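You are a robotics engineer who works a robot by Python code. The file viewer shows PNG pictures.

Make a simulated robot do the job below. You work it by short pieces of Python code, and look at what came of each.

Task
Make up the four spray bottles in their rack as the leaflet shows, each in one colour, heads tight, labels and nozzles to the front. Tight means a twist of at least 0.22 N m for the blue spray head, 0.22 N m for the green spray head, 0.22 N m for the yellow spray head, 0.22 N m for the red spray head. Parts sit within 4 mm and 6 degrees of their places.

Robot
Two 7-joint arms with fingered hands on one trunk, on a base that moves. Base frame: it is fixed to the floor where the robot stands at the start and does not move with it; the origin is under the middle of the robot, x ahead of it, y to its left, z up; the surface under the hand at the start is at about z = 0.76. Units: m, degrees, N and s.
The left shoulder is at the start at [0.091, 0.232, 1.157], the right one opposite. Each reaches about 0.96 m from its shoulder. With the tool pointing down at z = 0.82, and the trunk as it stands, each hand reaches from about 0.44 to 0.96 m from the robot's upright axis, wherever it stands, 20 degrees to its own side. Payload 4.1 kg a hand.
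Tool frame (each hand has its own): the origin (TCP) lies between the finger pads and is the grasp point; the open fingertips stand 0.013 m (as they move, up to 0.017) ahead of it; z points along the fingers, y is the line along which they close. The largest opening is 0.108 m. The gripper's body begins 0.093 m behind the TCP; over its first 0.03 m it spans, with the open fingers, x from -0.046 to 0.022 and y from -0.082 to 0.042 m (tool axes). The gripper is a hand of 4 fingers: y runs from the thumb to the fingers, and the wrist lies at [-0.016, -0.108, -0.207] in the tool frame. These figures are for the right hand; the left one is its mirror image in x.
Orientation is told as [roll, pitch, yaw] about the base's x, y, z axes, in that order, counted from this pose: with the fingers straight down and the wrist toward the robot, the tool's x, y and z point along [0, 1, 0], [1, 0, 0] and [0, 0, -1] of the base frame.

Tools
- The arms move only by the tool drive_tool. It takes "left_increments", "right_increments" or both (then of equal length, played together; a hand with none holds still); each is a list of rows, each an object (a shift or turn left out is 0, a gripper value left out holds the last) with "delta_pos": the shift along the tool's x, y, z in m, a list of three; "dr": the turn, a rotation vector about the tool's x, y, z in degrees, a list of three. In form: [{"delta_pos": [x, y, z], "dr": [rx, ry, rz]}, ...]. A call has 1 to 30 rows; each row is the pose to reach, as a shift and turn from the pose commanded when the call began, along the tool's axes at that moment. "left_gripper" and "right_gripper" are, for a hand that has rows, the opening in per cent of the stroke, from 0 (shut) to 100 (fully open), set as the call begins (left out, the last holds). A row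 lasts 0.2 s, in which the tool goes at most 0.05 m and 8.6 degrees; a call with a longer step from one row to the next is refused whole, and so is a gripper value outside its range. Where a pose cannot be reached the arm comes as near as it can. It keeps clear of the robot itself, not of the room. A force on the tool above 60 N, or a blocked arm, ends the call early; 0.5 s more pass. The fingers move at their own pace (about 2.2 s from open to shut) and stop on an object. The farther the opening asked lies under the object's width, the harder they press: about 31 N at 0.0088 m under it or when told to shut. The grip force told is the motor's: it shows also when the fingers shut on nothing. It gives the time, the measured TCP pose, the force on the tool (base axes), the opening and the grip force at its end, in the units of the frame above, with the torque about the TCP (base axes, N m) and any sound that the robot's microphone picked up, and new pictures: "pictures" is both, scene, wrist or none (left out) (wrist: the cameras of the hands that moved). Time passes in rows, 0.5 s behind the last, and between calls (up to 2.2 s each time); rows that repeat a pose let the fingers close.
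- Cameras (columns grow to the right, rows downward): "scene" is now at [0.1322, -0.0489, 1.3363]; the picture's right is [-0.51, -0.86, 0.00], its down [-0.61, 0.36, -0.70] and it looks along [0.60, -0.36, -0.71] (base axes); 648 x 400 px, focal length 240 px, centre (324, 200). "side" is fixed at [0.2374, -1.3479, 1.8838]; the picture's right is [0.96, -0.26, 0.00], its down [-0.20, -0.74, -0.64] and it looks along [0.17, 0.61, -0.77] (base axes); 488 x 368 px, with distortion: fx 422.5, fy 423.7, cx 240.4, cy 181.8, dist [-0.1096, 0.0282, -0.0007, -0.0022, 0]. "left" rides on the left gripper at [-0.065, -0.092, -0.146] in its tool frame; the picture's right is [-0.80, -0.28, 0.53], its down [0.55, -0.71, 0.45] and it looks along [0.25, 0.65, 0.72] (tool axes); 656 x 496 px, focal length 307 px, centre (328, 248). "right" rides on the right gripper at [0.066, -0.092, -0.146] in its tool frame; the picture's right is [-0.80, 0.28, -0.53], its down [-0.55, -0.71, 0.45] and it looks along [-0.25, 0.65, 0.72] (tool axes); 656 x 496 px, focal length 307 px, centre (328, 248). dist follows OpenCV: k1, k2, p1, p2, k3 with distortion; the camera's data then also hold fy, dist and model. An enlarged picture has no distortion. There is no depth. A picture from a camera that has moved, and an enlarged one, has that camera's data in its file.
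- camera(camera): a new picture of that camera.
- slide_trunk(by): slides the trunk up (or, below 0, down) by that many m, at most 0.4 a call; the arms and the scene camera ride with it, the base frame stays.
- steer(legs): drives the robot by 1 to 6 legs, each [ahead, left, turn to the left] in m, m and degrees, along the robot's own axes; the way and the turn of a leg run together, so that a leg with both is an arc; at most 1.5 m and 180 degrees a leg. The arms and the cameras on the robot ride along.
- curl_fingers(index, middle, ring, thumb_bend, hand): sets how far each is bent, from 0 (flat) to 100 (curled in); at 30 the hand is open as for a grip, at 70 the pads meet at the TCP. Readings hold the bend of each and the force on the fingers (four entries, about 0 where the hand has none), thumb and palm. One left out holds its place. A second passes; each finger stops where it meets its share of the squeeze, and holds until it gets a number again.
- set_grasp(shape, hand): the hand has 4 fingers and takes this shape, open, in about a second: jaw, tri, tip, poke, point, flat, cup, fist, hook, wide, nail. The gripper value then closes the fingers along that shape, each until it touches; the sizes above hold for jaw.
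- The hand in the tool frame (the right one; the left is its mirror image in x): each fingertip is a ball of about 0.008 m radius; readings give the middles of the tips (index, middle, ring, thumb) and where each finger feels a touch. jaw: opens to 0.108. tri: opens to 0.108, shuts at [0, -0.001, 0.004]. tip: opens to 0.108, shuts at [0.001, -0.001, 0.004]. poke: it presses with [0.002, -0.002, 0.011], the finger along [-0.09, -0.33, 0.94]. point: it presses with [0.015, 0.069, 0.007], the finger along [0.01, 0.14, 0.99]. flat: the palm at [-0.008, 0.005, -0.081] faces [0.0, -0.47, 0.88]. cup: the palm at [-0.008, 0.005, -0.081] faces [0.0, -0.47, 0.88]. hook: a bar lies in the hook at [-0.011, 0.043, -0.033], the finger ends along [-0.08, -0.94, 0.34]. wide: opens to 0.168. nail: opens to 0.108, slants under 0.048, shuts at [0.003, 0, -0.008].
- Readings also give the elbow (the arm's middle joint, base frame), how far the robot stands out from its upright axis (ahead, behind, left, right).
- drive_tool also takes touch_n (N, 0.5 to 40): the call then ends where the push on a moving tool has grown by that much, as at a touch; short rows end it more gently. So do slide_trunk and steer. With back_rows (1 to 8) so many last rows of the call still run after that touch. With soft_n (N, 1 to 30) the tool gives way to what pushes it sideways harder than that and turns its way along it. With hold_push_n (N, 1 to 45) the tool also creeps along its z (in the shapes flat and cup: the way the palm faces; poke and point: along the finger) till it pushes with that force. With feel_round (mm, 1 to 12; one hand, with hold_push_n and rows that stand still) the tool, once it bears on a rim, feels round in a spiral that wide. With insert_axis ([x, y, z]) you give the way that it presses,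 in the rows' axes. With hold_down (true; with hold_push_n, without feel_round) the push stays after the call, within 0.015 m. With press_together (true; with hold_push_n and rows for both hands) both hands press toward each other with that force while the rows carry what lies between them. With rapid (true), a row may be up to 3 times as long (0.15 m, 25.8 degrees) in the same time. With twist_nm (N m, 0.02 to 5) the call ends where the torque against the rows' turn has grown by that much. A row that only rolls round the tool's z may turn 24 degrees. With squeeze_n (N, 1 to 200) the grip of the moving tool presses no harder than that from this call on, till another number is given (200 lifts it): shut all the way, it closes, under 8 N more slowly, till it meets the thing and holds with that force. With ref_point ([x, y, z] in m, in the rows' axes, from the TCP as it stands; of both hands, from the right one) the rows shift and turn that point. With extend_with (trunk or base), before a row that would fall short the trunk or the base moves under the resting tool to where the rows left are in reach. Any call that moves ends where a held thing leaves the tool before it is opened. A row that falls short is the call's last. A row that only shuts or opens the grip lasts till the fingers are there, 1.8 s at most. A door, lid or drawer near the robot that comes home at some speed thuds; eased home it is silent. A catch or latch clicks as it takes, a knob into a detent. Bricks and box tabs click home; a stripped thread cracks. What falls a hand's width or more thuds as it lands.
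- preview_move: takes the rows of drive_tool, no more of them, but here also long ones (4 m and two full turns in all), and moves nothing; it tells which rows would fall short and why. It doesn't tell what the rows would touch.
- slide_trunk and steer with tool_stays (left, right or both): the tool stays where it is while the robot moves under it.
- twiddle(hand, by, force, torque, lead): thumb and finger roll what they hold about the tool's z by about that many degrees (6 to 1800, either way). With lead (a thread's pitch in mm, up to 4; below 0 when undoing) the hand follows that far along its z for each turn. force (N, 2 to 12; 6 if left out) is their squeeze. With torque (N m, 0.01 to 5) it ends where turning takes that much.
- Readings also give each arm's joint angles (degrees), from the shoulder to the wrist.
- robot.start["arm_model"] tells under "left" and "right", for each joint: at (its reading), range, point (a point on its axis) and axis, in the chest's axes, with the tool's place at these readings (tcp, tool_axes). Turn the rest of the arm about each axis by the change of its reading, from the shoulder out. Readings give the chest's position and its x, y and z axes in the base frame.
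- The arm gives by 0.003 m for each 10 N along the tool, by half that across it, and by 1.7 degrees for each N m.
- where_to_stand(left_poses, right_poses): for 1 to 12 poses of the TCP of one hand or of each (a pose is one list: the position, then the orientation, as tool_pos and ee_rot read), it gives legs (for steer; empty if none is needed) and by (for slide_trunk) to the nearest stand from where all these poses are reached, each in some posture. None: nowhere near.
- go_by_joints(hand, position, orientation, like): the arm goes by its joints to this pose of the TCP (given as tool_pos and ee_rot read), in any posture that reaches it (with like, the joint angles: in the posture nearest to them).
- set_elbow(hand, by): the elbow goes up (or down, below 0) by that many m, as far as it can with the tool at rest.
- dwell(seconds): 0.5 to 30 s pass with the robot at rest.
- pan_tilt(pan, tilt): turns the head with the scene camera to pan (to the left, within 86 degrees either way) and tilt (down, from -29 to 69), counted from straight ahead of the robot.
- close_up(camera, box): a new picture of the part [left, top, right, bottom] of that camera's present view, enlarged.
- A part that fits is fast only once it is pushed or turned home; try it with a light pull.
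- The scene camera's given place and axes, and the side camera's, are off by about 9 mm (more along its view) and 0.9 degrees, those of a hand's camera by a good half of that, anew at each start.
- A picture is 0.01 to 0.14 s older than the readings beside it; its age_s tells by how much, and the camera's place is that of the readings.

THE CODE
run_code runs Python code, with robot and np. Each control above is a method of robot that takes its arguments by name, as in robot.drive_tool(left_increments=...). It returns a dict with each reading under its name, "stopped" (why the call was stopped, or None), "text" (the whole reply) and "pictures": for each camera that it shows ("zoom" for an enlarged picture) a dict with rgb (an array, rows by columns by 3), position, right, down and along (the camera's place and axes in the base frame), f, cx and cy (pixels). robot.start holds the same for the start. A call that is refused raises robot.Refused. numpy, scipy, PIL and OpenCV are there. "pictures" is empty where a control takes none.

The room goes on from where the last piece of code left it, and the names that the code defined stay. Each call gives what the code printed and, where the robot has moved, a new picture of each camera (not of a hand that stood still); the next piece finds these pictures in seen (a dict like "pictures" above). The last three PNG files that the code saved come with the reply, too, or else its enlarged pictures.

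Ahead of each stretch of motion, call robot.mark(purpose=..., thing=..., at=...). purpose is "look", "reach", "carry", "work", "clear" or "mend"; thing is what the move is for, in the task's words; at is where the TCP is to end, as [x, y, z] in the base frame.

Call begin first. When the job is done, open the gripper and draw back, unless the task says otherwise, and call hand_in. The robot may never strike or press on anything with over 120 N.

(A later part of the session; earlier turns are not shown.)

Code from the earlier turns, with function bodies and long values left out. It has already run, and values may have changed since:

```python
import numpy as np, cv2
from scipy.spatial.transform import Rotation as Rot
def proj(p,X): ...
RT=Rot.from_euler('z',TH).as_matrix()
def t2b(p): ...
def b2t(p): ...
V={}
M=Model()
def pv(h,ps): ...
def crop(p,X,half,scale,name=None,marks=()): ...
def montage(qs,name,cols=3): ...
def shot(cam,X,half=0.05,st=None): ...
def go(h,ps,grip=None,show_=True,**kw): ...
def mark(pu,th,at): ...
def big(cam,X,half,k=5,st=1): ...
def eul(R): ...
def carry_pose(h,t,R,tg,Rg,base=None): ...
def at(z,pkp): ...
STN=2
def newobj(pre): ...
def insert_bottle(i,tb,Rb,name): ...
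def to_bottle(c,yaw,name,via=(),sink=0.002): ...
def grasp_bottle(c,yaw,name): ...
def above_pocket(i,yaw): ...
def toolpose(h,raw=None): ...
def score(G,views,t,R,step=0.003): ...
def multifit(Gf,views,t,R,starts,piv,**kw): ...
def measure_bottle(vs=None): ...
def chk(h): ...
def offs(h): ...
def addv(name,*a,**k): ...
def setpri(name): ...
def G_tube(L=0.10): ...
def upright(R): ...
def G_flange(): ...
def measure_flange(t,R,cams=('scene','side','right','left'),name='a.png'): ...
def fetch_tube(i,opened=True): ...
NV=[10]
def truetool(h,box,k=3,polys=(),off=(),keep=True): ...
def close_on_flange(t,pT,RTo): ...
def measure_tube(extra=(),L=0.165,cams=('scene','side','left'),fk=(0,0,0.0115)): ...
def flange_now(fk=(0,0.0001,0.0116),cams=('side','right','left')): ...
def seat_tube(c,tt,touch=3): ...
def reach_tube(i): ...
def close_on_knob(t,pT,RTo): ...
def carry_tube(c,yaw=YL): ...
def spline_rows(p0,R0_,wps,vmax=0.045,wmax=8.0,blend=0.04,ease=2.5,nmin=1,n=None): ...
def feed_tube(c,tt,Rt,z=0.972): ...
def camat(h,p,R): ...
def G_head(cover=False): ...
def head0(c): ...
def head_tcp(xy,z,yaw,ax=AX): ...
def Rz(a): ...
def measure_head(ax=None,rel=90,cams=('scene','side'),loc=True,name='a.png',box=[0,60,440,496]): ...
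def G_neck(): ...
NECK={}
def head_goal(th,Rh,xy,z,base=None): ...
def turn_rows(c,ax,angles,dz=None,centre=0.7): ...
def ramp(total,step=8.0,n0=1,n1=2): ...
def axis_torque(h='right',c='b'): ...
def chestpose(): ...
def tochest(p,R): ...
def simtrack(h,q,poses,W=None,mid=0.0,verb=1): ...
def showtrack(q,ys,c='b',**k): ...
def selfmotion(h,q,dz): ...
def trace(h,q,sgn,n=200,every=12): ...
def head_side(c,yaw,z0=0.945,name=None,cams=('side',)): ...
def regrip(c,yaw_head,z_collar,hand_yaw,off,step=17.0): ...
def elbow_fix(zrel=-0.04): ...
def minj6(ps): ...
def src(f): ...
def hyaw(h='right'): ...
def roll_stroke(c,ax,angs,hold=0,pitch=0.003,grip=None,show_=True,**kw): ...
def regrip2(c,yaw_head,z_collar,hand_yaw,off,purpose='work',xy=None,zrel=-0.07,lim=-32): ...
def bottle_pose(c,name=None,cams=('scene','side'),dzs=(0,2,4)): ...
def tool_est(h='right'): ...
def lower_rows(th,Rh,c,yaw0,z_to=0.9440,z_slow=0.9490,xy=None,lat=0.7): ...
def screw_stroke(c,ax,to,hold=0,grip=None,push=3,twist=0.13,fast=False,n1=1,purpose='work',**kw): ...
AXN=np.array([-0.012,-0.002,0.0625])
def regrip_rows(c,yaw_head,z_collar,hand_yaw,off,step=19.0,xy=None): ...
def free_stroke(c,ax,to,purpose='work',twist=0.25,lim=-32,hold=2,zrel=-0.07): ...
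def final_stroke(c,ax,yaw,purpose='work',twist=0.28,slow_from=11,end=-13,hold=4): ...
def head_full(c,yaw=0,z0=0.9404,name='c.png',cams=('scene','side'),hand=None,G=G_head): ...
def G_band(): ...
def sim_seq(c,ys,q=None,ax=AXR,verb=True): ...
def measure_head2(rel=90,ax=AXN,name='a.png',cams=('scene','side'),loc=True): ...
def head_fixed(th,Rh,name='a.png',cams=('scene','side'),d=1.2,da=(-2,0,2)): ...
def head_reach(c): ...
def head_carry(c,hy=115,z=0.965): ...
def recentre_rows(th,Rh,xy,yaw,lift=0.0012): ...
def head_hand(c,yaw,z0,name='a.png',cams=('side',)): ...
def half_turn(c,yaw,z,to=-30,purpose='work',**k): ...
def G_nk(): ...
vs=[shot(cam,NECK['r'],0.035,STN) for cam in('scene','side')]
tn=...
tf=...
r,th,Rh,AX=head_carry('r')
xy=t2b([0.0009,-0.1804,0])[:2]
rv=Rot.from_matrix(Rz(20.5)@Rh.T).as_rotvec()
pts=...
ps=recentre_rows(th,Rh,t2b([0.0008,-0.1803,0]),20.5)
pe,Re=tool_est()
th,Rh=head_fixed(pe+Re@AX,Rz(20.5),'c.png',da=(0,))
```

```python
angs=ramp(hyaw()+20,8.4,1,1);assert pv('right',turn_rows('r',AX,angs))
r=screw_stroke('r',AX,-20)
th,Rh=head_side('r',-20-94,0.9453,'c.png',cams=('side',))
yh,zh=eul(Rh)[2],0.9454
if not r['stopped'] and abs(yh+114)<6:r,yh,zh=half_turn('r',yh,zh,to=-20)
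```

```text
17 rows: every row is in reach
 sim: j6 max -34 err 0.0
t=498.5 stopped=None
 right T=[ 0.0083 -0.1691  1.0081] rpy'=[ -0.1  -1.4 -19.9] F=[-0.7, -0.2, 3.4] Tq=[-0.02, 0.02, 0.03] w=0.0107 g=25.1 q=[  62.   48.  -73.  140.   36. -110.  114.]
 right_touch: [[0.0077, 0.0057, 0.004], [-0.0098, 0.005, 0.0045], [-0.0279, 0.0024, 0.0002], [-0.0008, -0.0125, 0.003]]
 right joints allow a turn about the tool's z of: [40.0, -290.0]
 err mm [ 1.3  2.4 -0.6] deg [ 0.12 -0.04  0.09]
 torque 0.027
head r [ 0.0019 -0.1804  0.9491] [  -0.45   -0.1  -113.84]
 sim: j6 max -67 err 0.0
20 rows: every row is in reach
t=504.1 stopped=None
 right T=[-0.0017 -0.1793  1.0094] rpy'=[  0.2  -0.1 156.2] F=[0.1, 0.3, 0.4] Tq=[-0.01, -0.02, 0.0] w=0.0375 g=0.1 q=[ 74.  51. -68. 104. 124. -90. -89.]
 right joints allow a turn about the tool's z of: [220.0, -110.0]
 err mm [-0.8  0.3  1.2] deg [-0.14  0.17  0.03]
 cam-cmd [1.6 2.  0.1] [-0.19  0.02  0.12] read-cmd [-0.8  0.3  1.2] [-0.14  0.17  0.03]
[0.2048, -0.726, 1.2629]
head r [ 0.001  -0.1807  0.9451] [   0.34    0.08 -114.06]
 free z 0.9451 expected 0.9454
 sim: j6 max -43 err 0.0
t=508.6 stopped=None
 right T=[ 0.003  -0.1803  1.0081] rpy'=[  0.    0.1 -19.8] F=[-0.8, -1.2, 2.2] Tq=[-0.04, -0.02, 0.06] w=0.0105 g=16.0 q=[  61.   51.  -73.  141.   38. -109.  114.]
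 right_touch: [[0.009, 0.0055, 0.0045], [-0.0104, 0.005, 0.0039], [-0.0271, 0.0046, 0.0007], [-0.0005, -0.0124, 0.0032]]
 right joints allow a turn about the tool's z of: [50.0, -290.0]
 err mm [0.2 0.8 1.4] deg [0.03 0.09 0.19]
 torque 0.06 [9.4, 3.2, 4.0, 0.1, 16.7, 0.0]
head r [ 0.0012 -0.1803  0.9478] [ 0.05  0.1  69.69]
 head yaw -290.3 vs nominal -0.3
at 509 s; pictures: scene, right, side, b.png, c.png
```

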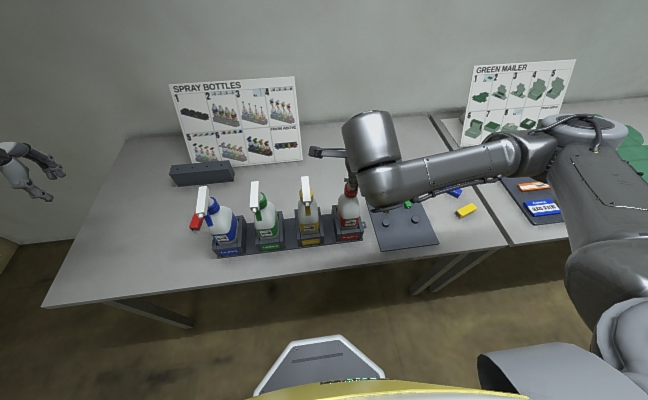

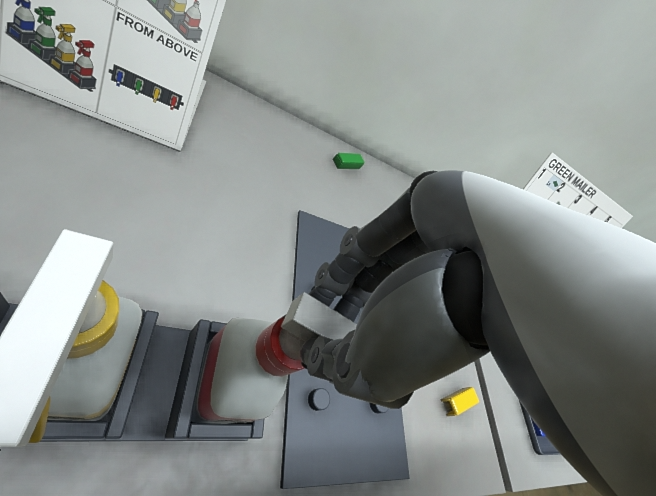

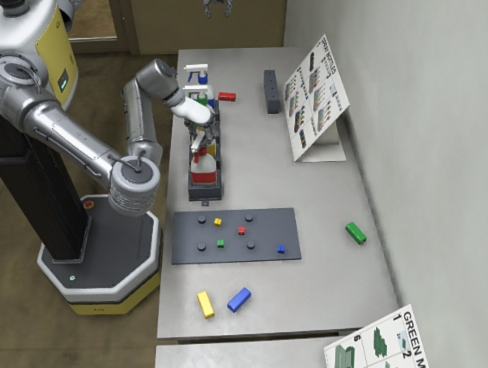

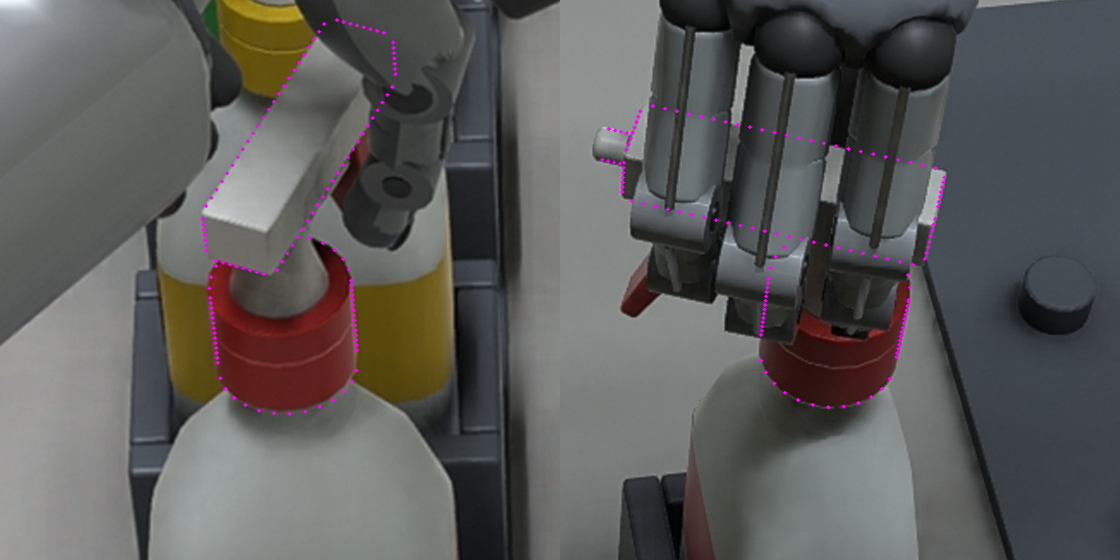

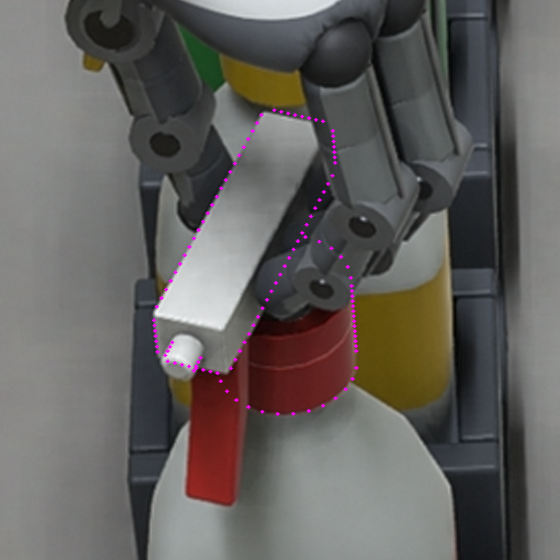

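```python
pT,RTo,covview1=truetool('right',[130,100,560,496],4,polys=[[(250,290),(330,260),(370,320),(340,400),(265,385)],[(0,230),(130,230),(130,450),(0,450)]]);print('right%d'%NV[0])
r,yh,zh=half_turn('r',yh,zh,to=-20)
if not r['stopped']:r,yh,zh=half_turn('r',yh,zh,to=-25,twist=0.16)
print(yh,zh)
```

```text
located right32 n 139 off mm [-0.1 -0.4  0.2] true-cmd [ 0.6 -0.   1.2] sd [0.4 0.3 0.2]
right32
 sim: j6 max -78 err 0.0008
20 rows: every row is in reach
t=514.1 stopped=None
 right T=[-0.0056 -0.1918  1.0056] rpy'=[  0.    0.1 159.8] F=[-0.2, -0.1, 0.0] Tq=[-0.02, 0.0, -0.01] w=0.0397 g=0.0 q=[  64.   48.  -54.  106.  118. -101.  -87.]
 right joints allow a turn about the tool's z of: [230.0, -110.0]
 err mm [-0.5 -0.8 -1.1] deg [-0.03 -0.09  0.1 ]
 cam-cmd [ 1.8 -0.6 -0.9] [-0.03 -0.13 -0.03] read-cmd [-0.5 -0.8 -1.1] [-0.03 -0.09  0.1 ]
[0.1931, -0.7258, 1.198]
head r [ 0.0008 -0.1805  0.944 ] [-0.33 -0.24 70.08]
 free z 0.9440 expected 0.9439
 sim: j6 max -58 err 0.0
t=520.4 stopped=None
 right T=[ 0.0069 -0.1691  1.0054] rpy'=[ -0.1  -0.2 -20.1] F=[-0.2, -0.3, -0.4] Tq=[-0.03, -0.01, 0.01] w=0.0102 g=15.3 q=[  53.   44.  -65.  138.   32. -116.  107.]
 right_touch: [[0.0087, 0.0029, 0.0037], [-0.0099, 0.0043, 0.0043], [-0.028, 0.0063, 0.0], [0.0001, -0.0141, 0.0033]]
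 right joints allow a turn about the tool's z of: [50.0, -290.0]
 err mm [-0.   0.7  0.2] deg [-0.16 -0.15 -0.11]
 torque 0.007 [9.3, 4.0, 2.2, 0.1, 15.5, 0.1]
head r [ 0.0003 -0.1804  0.9452] [  -0.06    0.03 -106.01]
 head yaw -466.0 vs nominal 4.0
 sim: j6 max -61 err 0.0
20 rows: every row is in reach
t=526.1 stopped=None
 right T=[ 0.0002 -0.1792  1.0036] rpy'=[  0.3   0.1 164. ] F=[0.2, 0.2, 0.2] Tq=[-0.04, 0.01, 0.0] w=0.0376 g=0.0 q=[ 72.  48. -66. 103. 122. -95. -94.]
 right joints allow a turn about the tool's z of: [230.0, -100.0]
 err mm [ 1.2  0.6 -1.6] deg [-0.32 -0.01  0.  ]
 cam-cmd [ 1.4  0.1 -0.8] [-0.44 -0.13  0.15] read-cmd [ 1.2  0.6 -1.6] [-0.32 -0.01  0.  ]
[0.2129, -0.716, 1.2445]
head r [ 0.0007 -0.1804  0.9425] [   0.02   -0.03 -105.24]
 free z 0.9425 expected 0.9424
 sim: j6 max -45 err 0.0
t=530.8 stopped=None
 right T=[ 0.0022 -0.1806  1.0033] rpy'=[  0.1  -0.2 -25. ] F=[-0.4, -0.5, 0.5] Tq=[0.0, 0.02, 0.05] w=0.0086 g=16.1 q=[  61.   49.  -72.  140.   38. -113.  119.]
 right_touch: [[0.009, 0.0043, 0.0047], [-0.0115, 0.0051, 0.0036], [-0.0278, 0.0049, 0.0017], [-0.0009, -0.0126, 0.0044]]
 right joints allow a turn about the tool's z of: [40.0, -290.0]
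 err mm [-0.5  0.6 -0.4] deg [ 0.01 -0.22 -0.01]
 torque 0.05 [10.6, 2.5, 3.7, 0.1, 16.6, 0.0]
head r [ 0.0007 -0.1804  0.9445] [-0.04 -0.14 65.46]
 head yaw -654.5 vs nominal 0.5
-654.54 0.9408596666666666
at 531 s; pictures: scene, right, side, b.png, c.png
```

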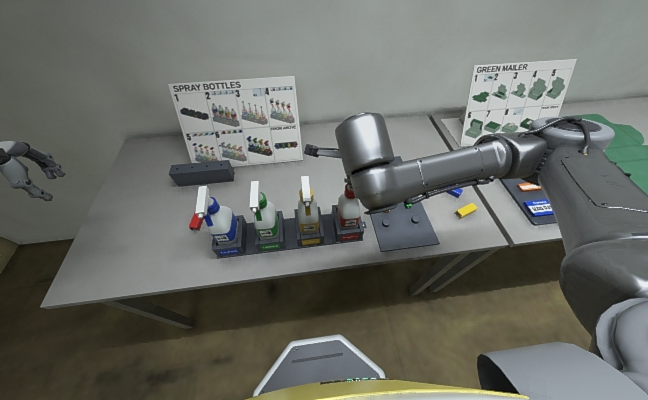

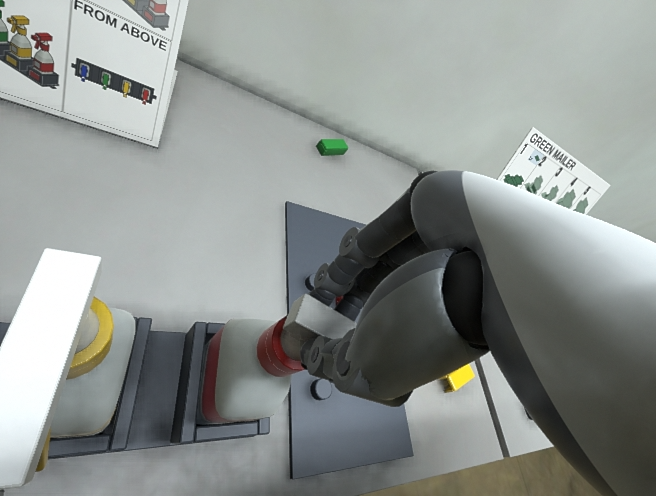

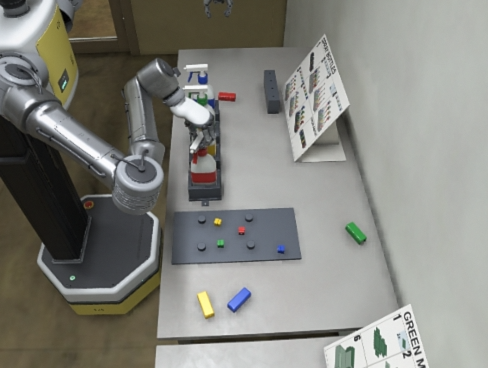

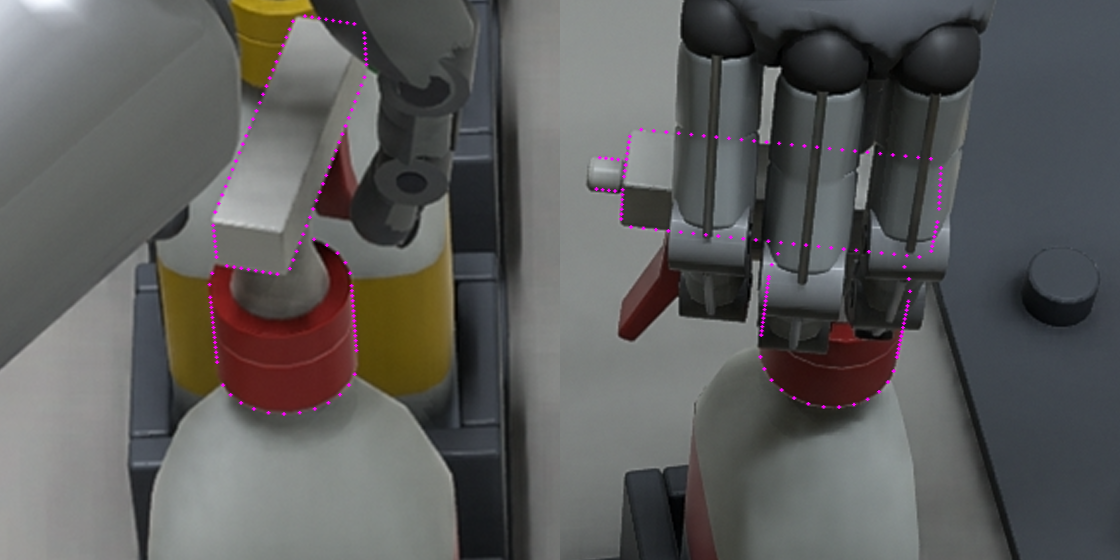

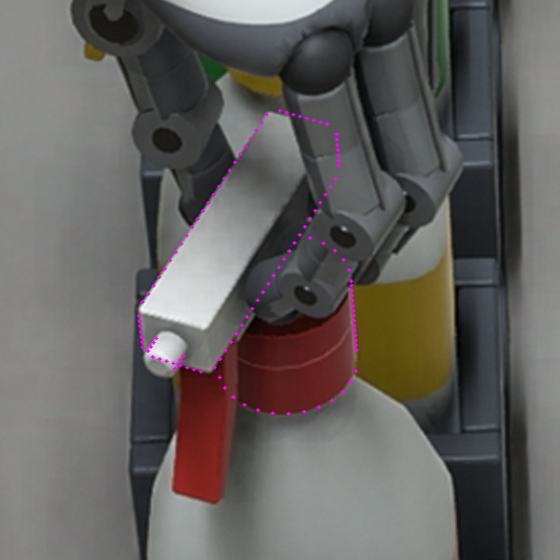

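```python
regrip2('r',65.5,0.9408,155.5,0.012)
r,t,R=final_stroke('r',AXN,65.5,twist=0.29,slow_from=6,end=-16)
```

```text
sim: j6 max -78 err 0.001
20 rows: every row is in reach
t=536.4 stopped=None
 right T=[-0.0073 -0.1906  1.002 ] rpy'=[  0.2   0.1 155.5] F=[0.2, -0.3, 0.9] Tq=[-0.04, -0.03, 0.02] w=0.0388 g=0.0 q=[  61.   48.  -51.  106.  116. -100.  -83.]
 right joints allow a turn about the tool's z of: [220.0, -110.0]
 err mm [-1.4 -0.1 -1.6] deg [-0.22 -0.01 -0.01]
 cam-cmd [ 0.   1.1 -0.8] [-0.23 -0.07  0.17] read-cmd [-1.4 -0.1 -1.6] [-0.22 -0.01 -0.01]
[0.1861, -0.7304, 1.1893]
 sim: j6 max -61 err 0.0
t=542.4 stopped=stopped in row 19 (right hand): the torque grew by the amount asked; the commanded pose is now the measured one
 right T=[-0.0126 -0.1769  1.0035] rpy'=[ 0.1  0.1 85.4] F=[0.8, 0.9, -0.6] Tq=[0.0, 0.06, 0.28] w=0.0079 g=25.1 q=[ 49.  62. -49. 129.  88. -62. -15.]
 right_touch: [[0.0025, 0.0054, 0.0041], [-0.0089, 0.006, 0.0041], [-0.0273, 0.0056, 0.0006], [0.0, -0.0129, 0.0044]]
 right joints allow a turn about the tool's z of: [150.0, -190.0]
 stopped in row 19 (right hand): the torque grew by the amount asked; the commanded pose is now the measured one
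 err mm [-2.4 -1.4  0.6] deg [-0.08  0.12  9.79]
 tips [[0.0028, 0.0094, 0.0038], [-0.0097, 0.011, 0.0041], [-0.0269, 0.0123, -0.0001], [-0.0013, -0.0185, 0.004]] ff [17.1, 7.7, 3.7, 0.0, 25.1, 0.0] bend [69.0, 68.0, 68.0, 63.0]
 torque 0.281 23 [ 4.9 13.1 21.3 29.5 37.8 46.  54.2 59.5 61.9 63.7 65.5 67.3 69.1 70.9 72.7 74.5 76.3 78.1 79.9]
head r [ 0.0002 -0.1805  0.9408] [ 0.12 -0.15 -1.3 ]
bottle r band centre [-0.0002 -0.1803  0.8564] dz 0.7 [ 0.03  0.09 -1.7 ]
at 542 s; pictures: scene, right, side, c.png, a.png
```

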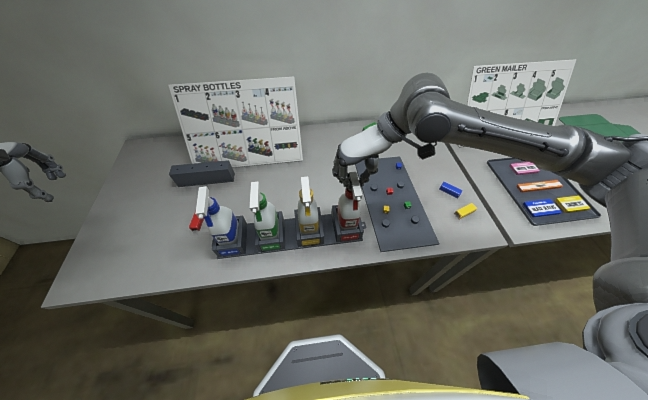

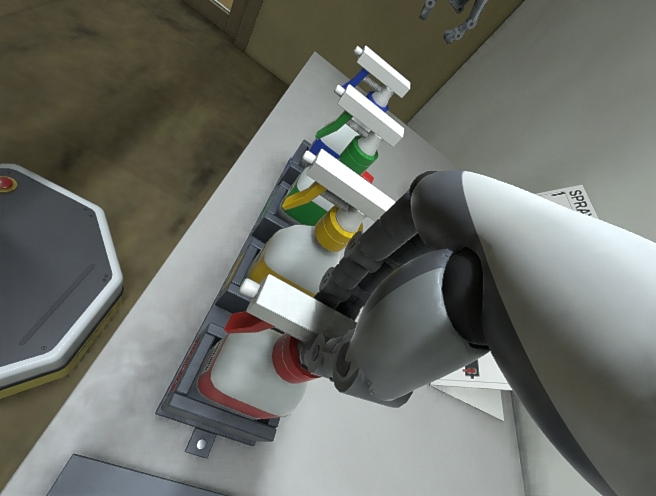

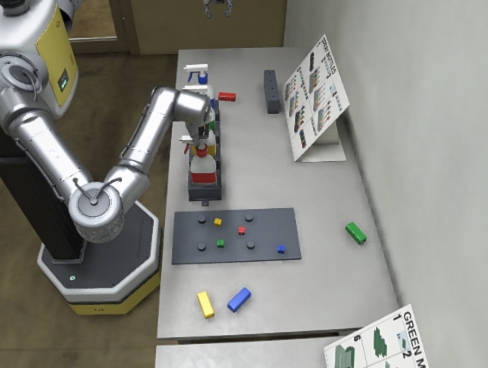

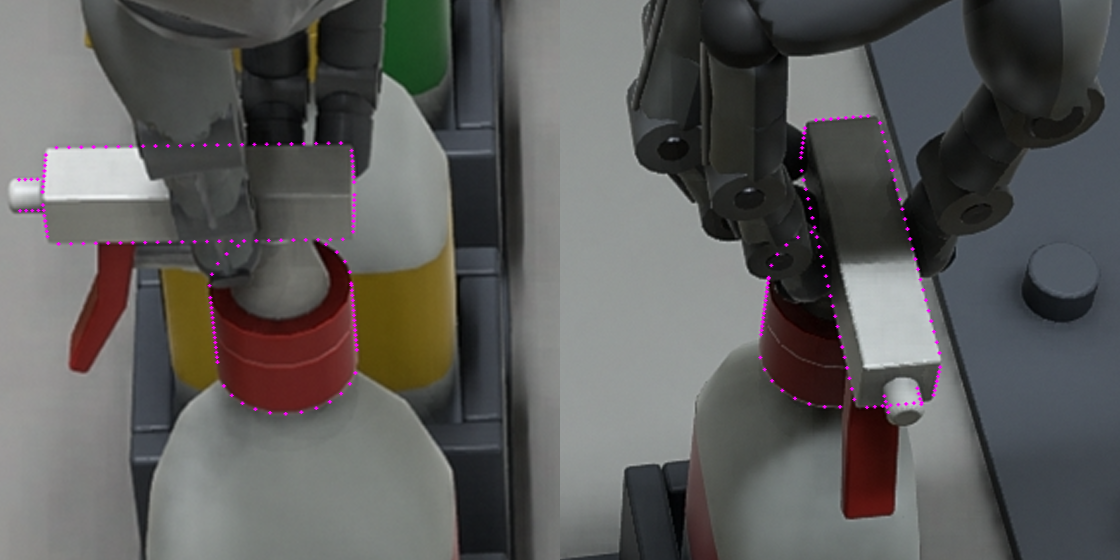

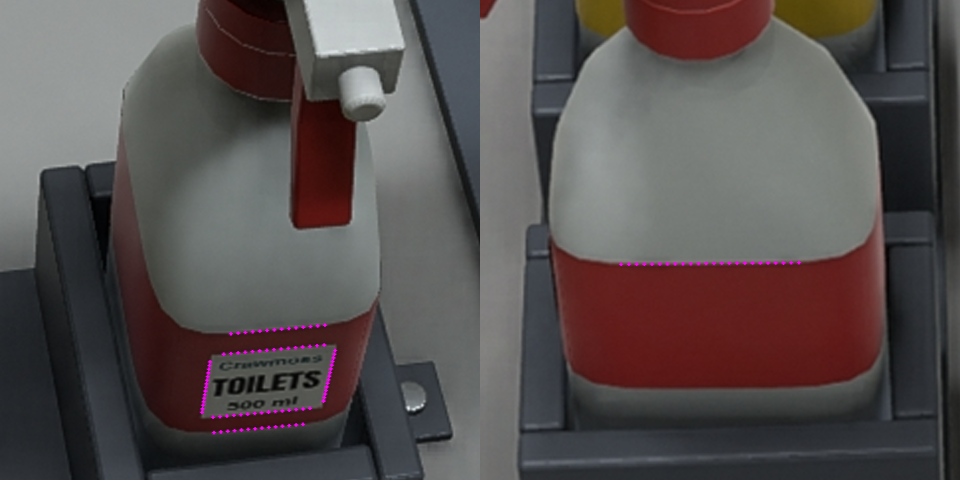

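```python
CV0={'y':(0.006,-0.597),'b':(0.10,-0.585),'g':(0.467,-0.385),'r':(0.085,0.303)}
CVV={}
qs=[]
for c in 'ybgr':
    X=t2b([*CV0[c],0.771]);CVV[c]=[big(cam,X,0.06,6,STN) for cam in('scene','side')]
    qs+=[crop(v,X,0.055,4) for v in CVV[c]]
montage(qs,'a.png',cols=4)
qs=[]
for nm in V:
    try:p=M.cam(nm)
    except Exception as e:continue
    for c in 'ybgr':
        X=t2b([*CV0[c],0.771]);z=(X-p['position'])@p['along']
        if z<=0:continue
        u,v=proj(p,X);H_,W_=p['rgb'].shape[:2]
        if 20<u<W_-20 and 20<v<H_-20:print(nm,c,round(p['f']/z/1000,1),end='; ')
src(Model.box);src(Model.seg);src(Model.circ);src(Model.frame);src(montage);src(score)
```

```text
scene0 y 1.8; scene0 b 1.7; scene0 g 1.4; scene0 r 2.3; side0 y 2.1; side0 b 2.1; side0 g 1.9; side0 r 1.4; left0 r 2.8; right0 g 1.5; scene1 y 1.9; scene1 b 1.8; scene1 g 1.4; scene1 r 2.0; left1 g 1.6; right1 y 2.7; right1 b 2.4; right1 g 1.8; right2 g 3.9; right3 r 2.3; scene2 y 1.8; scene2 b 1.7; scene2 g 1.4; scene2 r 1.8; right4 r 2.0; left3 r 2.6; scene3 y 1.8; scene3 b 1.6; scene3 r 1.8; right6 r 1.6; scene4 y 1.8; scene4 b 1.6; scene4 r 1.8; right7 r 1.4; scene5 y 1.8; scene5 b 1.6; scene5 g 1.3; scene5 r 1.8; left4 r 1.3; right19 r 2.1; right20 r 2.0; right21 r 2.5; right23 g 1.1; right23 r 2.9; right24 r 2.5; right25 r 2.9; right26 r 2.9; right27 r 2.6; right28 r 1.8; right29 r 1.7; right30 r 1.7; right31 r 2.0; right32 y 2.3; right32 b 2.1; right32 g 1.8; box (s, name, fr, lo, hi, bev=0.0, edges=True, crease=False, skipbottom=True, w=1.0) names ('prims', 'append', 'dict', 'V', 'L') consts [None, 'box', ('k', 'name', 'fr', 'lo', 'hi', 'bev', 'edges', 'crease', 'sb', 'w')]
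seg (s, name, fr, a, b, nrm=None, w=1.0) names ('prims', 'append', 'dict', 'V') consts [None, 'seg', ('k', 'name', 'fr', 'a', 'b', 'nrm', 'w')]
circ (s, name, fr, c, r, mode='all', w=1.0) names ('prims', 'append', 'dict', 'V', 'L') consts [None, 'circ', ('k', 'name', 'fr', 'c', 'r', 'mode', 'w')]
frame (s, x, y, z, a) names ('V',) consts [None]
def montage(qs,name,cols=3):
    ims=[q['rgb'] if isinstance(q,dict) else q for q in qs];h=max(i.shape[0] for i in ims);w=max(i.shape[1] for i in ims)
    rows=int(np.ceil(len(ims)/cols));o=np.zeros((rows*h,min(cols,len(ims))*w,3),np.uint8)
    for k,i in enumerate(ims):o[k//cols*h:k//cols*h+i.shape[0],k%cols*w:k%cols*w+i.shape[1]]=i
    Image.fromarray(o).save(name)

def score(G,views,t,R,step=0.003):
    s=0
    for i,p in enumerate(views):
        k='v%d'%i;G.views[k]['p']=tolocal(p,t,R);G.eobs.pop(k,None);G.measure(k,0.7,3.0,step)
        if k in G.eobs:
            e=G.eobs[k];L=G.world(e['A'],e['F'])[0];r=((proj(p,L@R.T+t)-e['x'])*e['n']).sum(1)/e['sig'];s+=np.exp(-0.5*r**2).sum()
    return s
at 542 s; pictures: a.png
```

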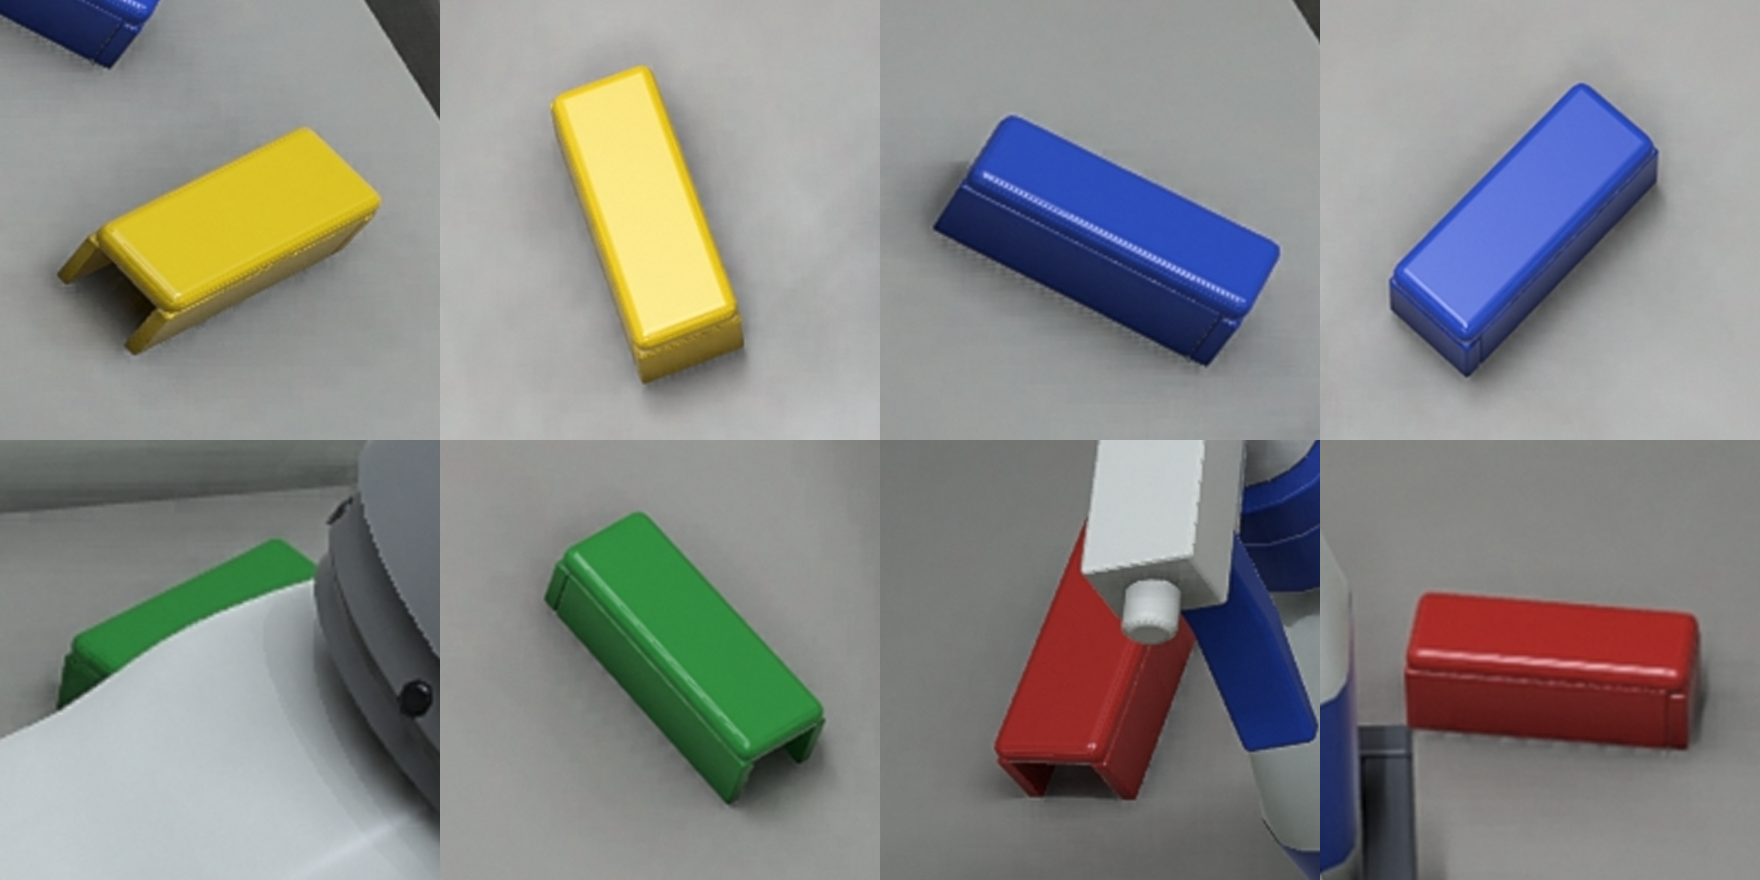

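```python
from scipy.optimize import least_squares
from scipy import ndimage as ndi
def chroma(im,c):
    f=im.astype(np.float32);R_,G_,B_=f[...,0],f[...,1],f[...,2]
    return {'r':R_-np.maximum(G_,B_),'g':G_-np.maximum(R_,B_),'b':B_-np.maximum(R_,G_),'y':np.minimum(R_,G_)-B_}[c]
def outline(p,X,c,half,scale=6,lo=14):
    q=crop(p,X,half,scale);ch=cv2.GaussianBlur(chroma(q['rgb'],c),(0,0),0.8);bg=np.median(ch[ch<np.percentile(ch,50)]);ch=ch-bg
    k=int(scale*1.6)|1;mx=cv2.dilate(ch,cv2.getStructuringElement(cv2.MORPH_ELLIPSE,(k,k)))
    m=(ch>0.5*mx)&(mx>lo)|(ch>3*lo);m=ndi.binary_opening(m,iterations=2)
    lab,n=ndi.label(m);h=m.shape[0]//2
    if n==0:return None
    yy,xx=np.mgrid[:m.shape[0],:m.shape[1]];w=np.exp(-((yy-h)**2+(xx-h)**2)/(2*(0.35*h)**2))
    m=lab==1+np.argmax(ndi.sum(w,lab,range(1,n+1)))
    ys,xs=np.nonzero(m);pts=cv2.convexHull(np.c_[xs,ys].astype(np.float32))[:,0]+0.5
    an=np.linspace(0,2*np.pi,48,endpoint=False);N=np.c_[np.cos(an),np.sin(an)]
    return dict(q=q,N=N,s=(pts@N.T).max(0)+0.5,scale=scale,m=m,w=np.ones(48),res=p['f']/((X-p['position'])@p['along'])/1000)
def rbox(lo,hi,r):
    lo=np.array(lo)+r;hi=np.array(hi)-r
    return np.array([[x,y,z,r] for x in(lo[0],hi[0]) for y in(lo[1],hi[1]) for z in(lo[2],hi[2])])
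def support(o,S,t,R):
    P_=S[:,:3]@R.T+t;uv=proj(o['q'],P_);z=(P_-o['q']['position'])@o['q']['along']
    return (uv@o['N'].T+(S[:,3]*o['q']['f']/z)[:,None]).max(0)
def cover_S(d):
    L_,W_,H_,tt,rr=d   # origin: bottom centre, open end toward -x
    return np.r_[rbox([-L_/2,-W_/2,0],[L_/2,W_/2,H_-tt],0.0005),rbox([-L_/2,-W_/2,H_-max(tt,2*rr)],[L_/2,W_/2,H_],rr)]
def draw_supp(o,S,t,R):
    im=o['q']['rgb'].copy();s=support(o,S,t,R);N=o['N'];pts=[]
    for i in range(len(N)):
        j=(i+1)%len(N);pts.append(np.linalg.solve(N[[i,j]],s[[i,j]]))
    cs,_=cv2.findContours(o['m'].astype(np.uint8),cv2.RETR_EXTERNAL,cv2.CHAIN_APPROX_NONE);cv2.drawContours(im,cs,-1,(0,255,255),1)
    cv2.polylines(im,[np.int32((np.array(pts)-0.5)*16)],True,(255,0,255),1,cv2.LINE_AA,4);return im
use={'y':['scene0','side0','scene5','right1','right32'],'b':['scene0','side0','scene5','right1'],'g':['scene0','side0','right2','right32','left1'],'r':['scene0','side0','left0','right25','left3']}
OB={}
for c in 'ybgr':
    X=t2b([*CV0[c],0.771]);vs=[M.cam(n) for n in use[c]]+([CVV[c][0]] if c in 'yb' else [])+[CVV[c][1]]
    OB[c]=[o for o in(outline(v,X,c,0.055,4) for v in vs) if o is not None]
yaw0={'y':-75,'b':-135,'g':130,'r':-10}
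def unpack(x):return x[:5],{c:(t2b([x[5+3*i],x[6+3*i],0.760]),Rz(x[7+3*i])) for i,c in enumerate('ybgr')}
def f(x):
    d,P_=unpack(x);S=cover_S(d)
    return np.concatenate([(support(o,S,*P_[c])-o['s'])/o['scale'] for c in 'ybgr' for o in OB[c]]+[[(d[3]-0.007)*1e3,(d[4]-0.003)*500]])
x0=np.r_[0.072,0.025,0.022,0.007,0.003,np.concatenate([[*CV0[c],yaw0[c]] for c in 'ybgr'])]
sol=least_squares(f,x0,loss='soft_l1',f_scale=1.0,x_scale=np.r_[[1e-3]*5,[1e-3,1e-3,1]*4]);sol=least_squares(f,sol.x,loss='cauchy',f_scale=0.4,x_scale=np.r_[[1e-3]*5,[1e-3,1e-3,1]*4])
CD,CP=unpack(sol.x);print(CD.round(4),sol.x[5:].reshape(4,3).round(4));S=cover_S(CD)
for c in 'ybgr':print(c,[round(float(np.median(abs(support(o,S,*CP[c])-o['s']))/o['scale']),2) for o in OB[c]])
montage([draw_supp(o,S,*CP[c]) for c in 'yb' for o in OB[c][:6]],'a.png',cols=4);montage([draw_supp(o,S,*CP[c]) for c in 'gr' for o in OB[c][:6]],'b.png',cols=4)
```

```text
[0.0715 0.0273 0.0216 0.0102 0.0034] [[   0.002    -0.5962  -71.6196]
 [   0.096    -0.5857 -135.2714]
 [   0.474    -0.3827  117.6282]
 [   0.0879    0.3014   -9.7098]]
y [0.43, 0.18, 0.43, 0.21, 0.42, 0.38, 0.18]
b [0.27, 0.16, 0.25, 0.24, 0.21, 0.1]
g [1.07, 0.18, 0.48, 0.82, 0.2, 0.14]
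r [0.2, 0.49, 1.17, 0.2, 0.45, 0.41]
at 542 s; pictures: a.png, b.png
```

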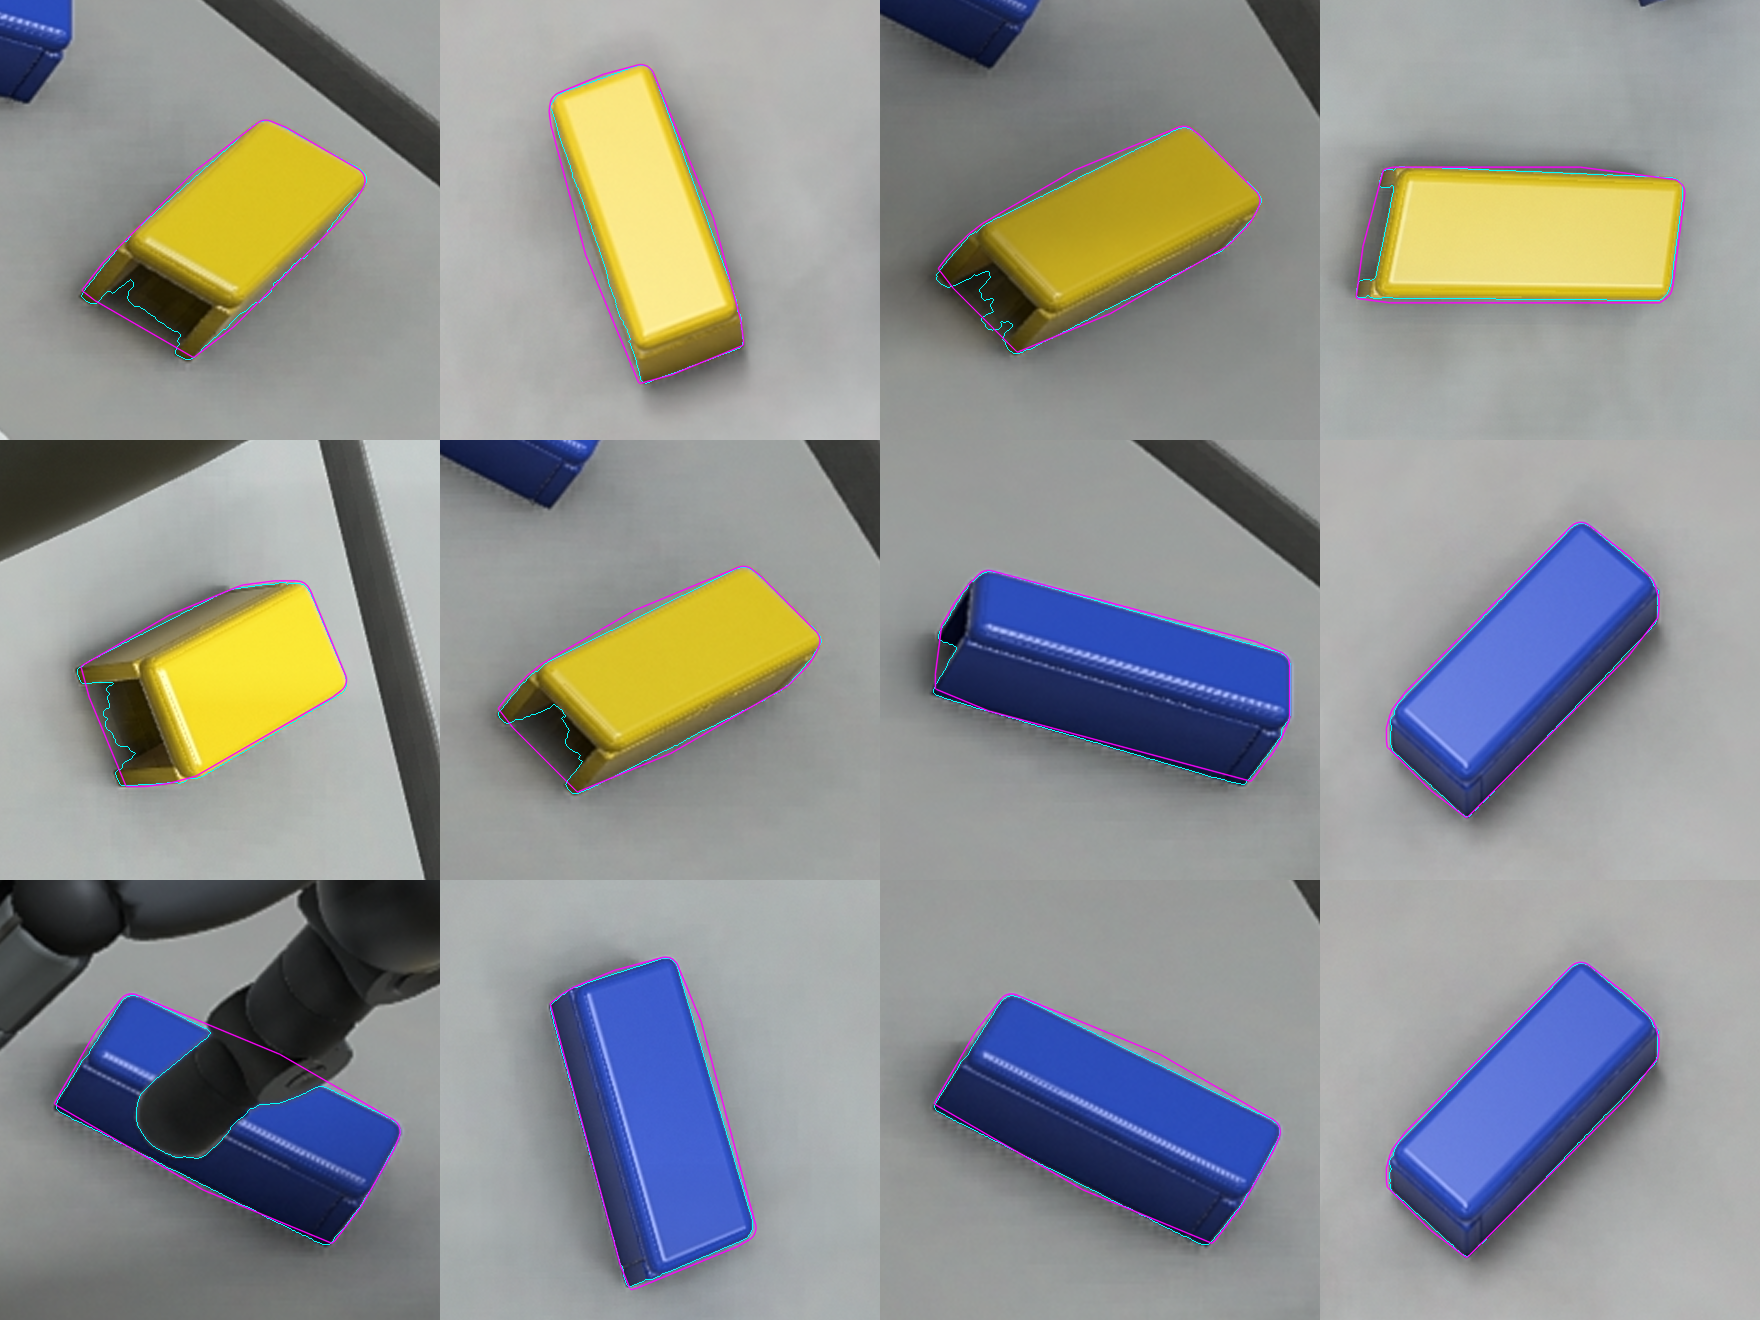

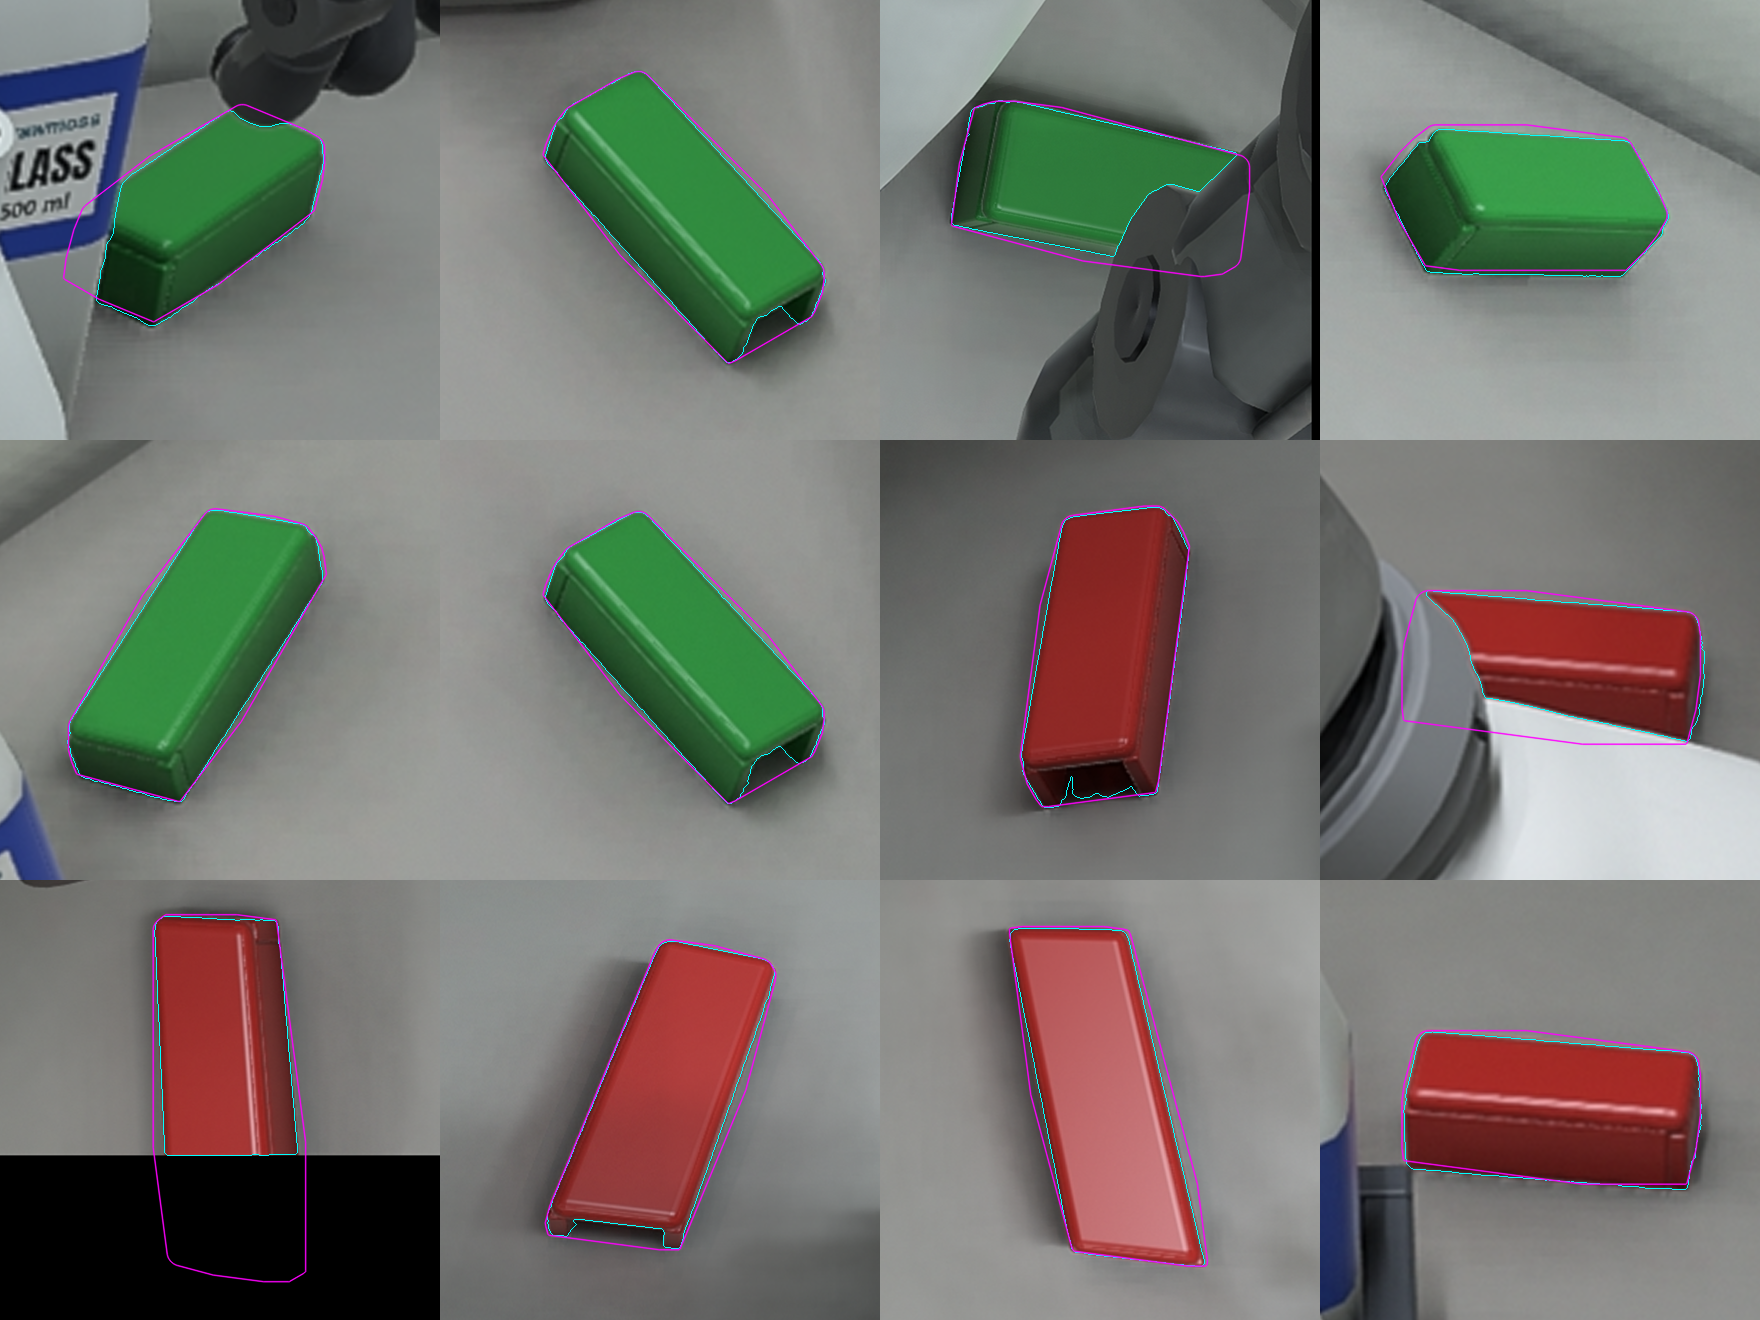

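```python
def rectify(p,t,R,o,ex,ey,wx,wy,scale=16):
    """plane patch in the object's frame, origin o at the picture's lower left; mm grid drawn at the rim"""
    nx,ny=int(wx*1000*scale),int(wy*1000*scale);a,b=np.meshgrid((np.arange(nx)+0.5)/scale/1000,(ny-np.arange(ny)-0.5)/scale/1000)
    P_=np.array(o)+a[...,None]*np.array(ex)+b[...,None]*np.array(ey);uv=proj(p,P_.reshape(-1,3)@R.T+t).reshape(ny,nx,2)-0.5
    im=cv2.remap(np.asarray(p['rgb']),uv[...,0].astype(np.float32),uv[...,1].astype(np.float32),cv2.INTER_CUBIC)
    im=(255*(im/255.)**0.6).astype(np.uint8)
    for k in range(int(wx*1000)+1):cv2.line(im,(k*scale,ny-1),(k*scale,ny-(22 if k%5==0 else 9)),(0,255,255),1)
    for k in range(int(wy*1000)+1):cv2.line(im,(0,ny-k*scale),(22 if k%5==0 else 9,ny-k*scale),(0,255,255),1)
    return im
L_=CD[0]
ims=[rectify(M.cam(n),*CP[c],[-L_/2,0.02,-0.005],[0,-1,0],[0,0,1],0.04,0.03) for c,n in(('y','scene0'),('y','right32'),('y','scene5'),('r','scene0'),('g','side0'),('r','right25'))]
montage(ims,'a.png',cols=3)
ims=[rectify(v,*CP[c],[L_/2-0.03,sy*CD[1]/2,-0.005],[1,0,0],[0,0,1],0.04,0.03) for c,v,sy in(('b',M.cam('scene0'),1),('b',CVV['b'][0],1),('r',CVV['r'][1],-1),('g',M.cam('right32'),1))]
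montage(ims,'b.png',cols=2)
```

```text
at 542 s; pictures: a.png, b.png
```

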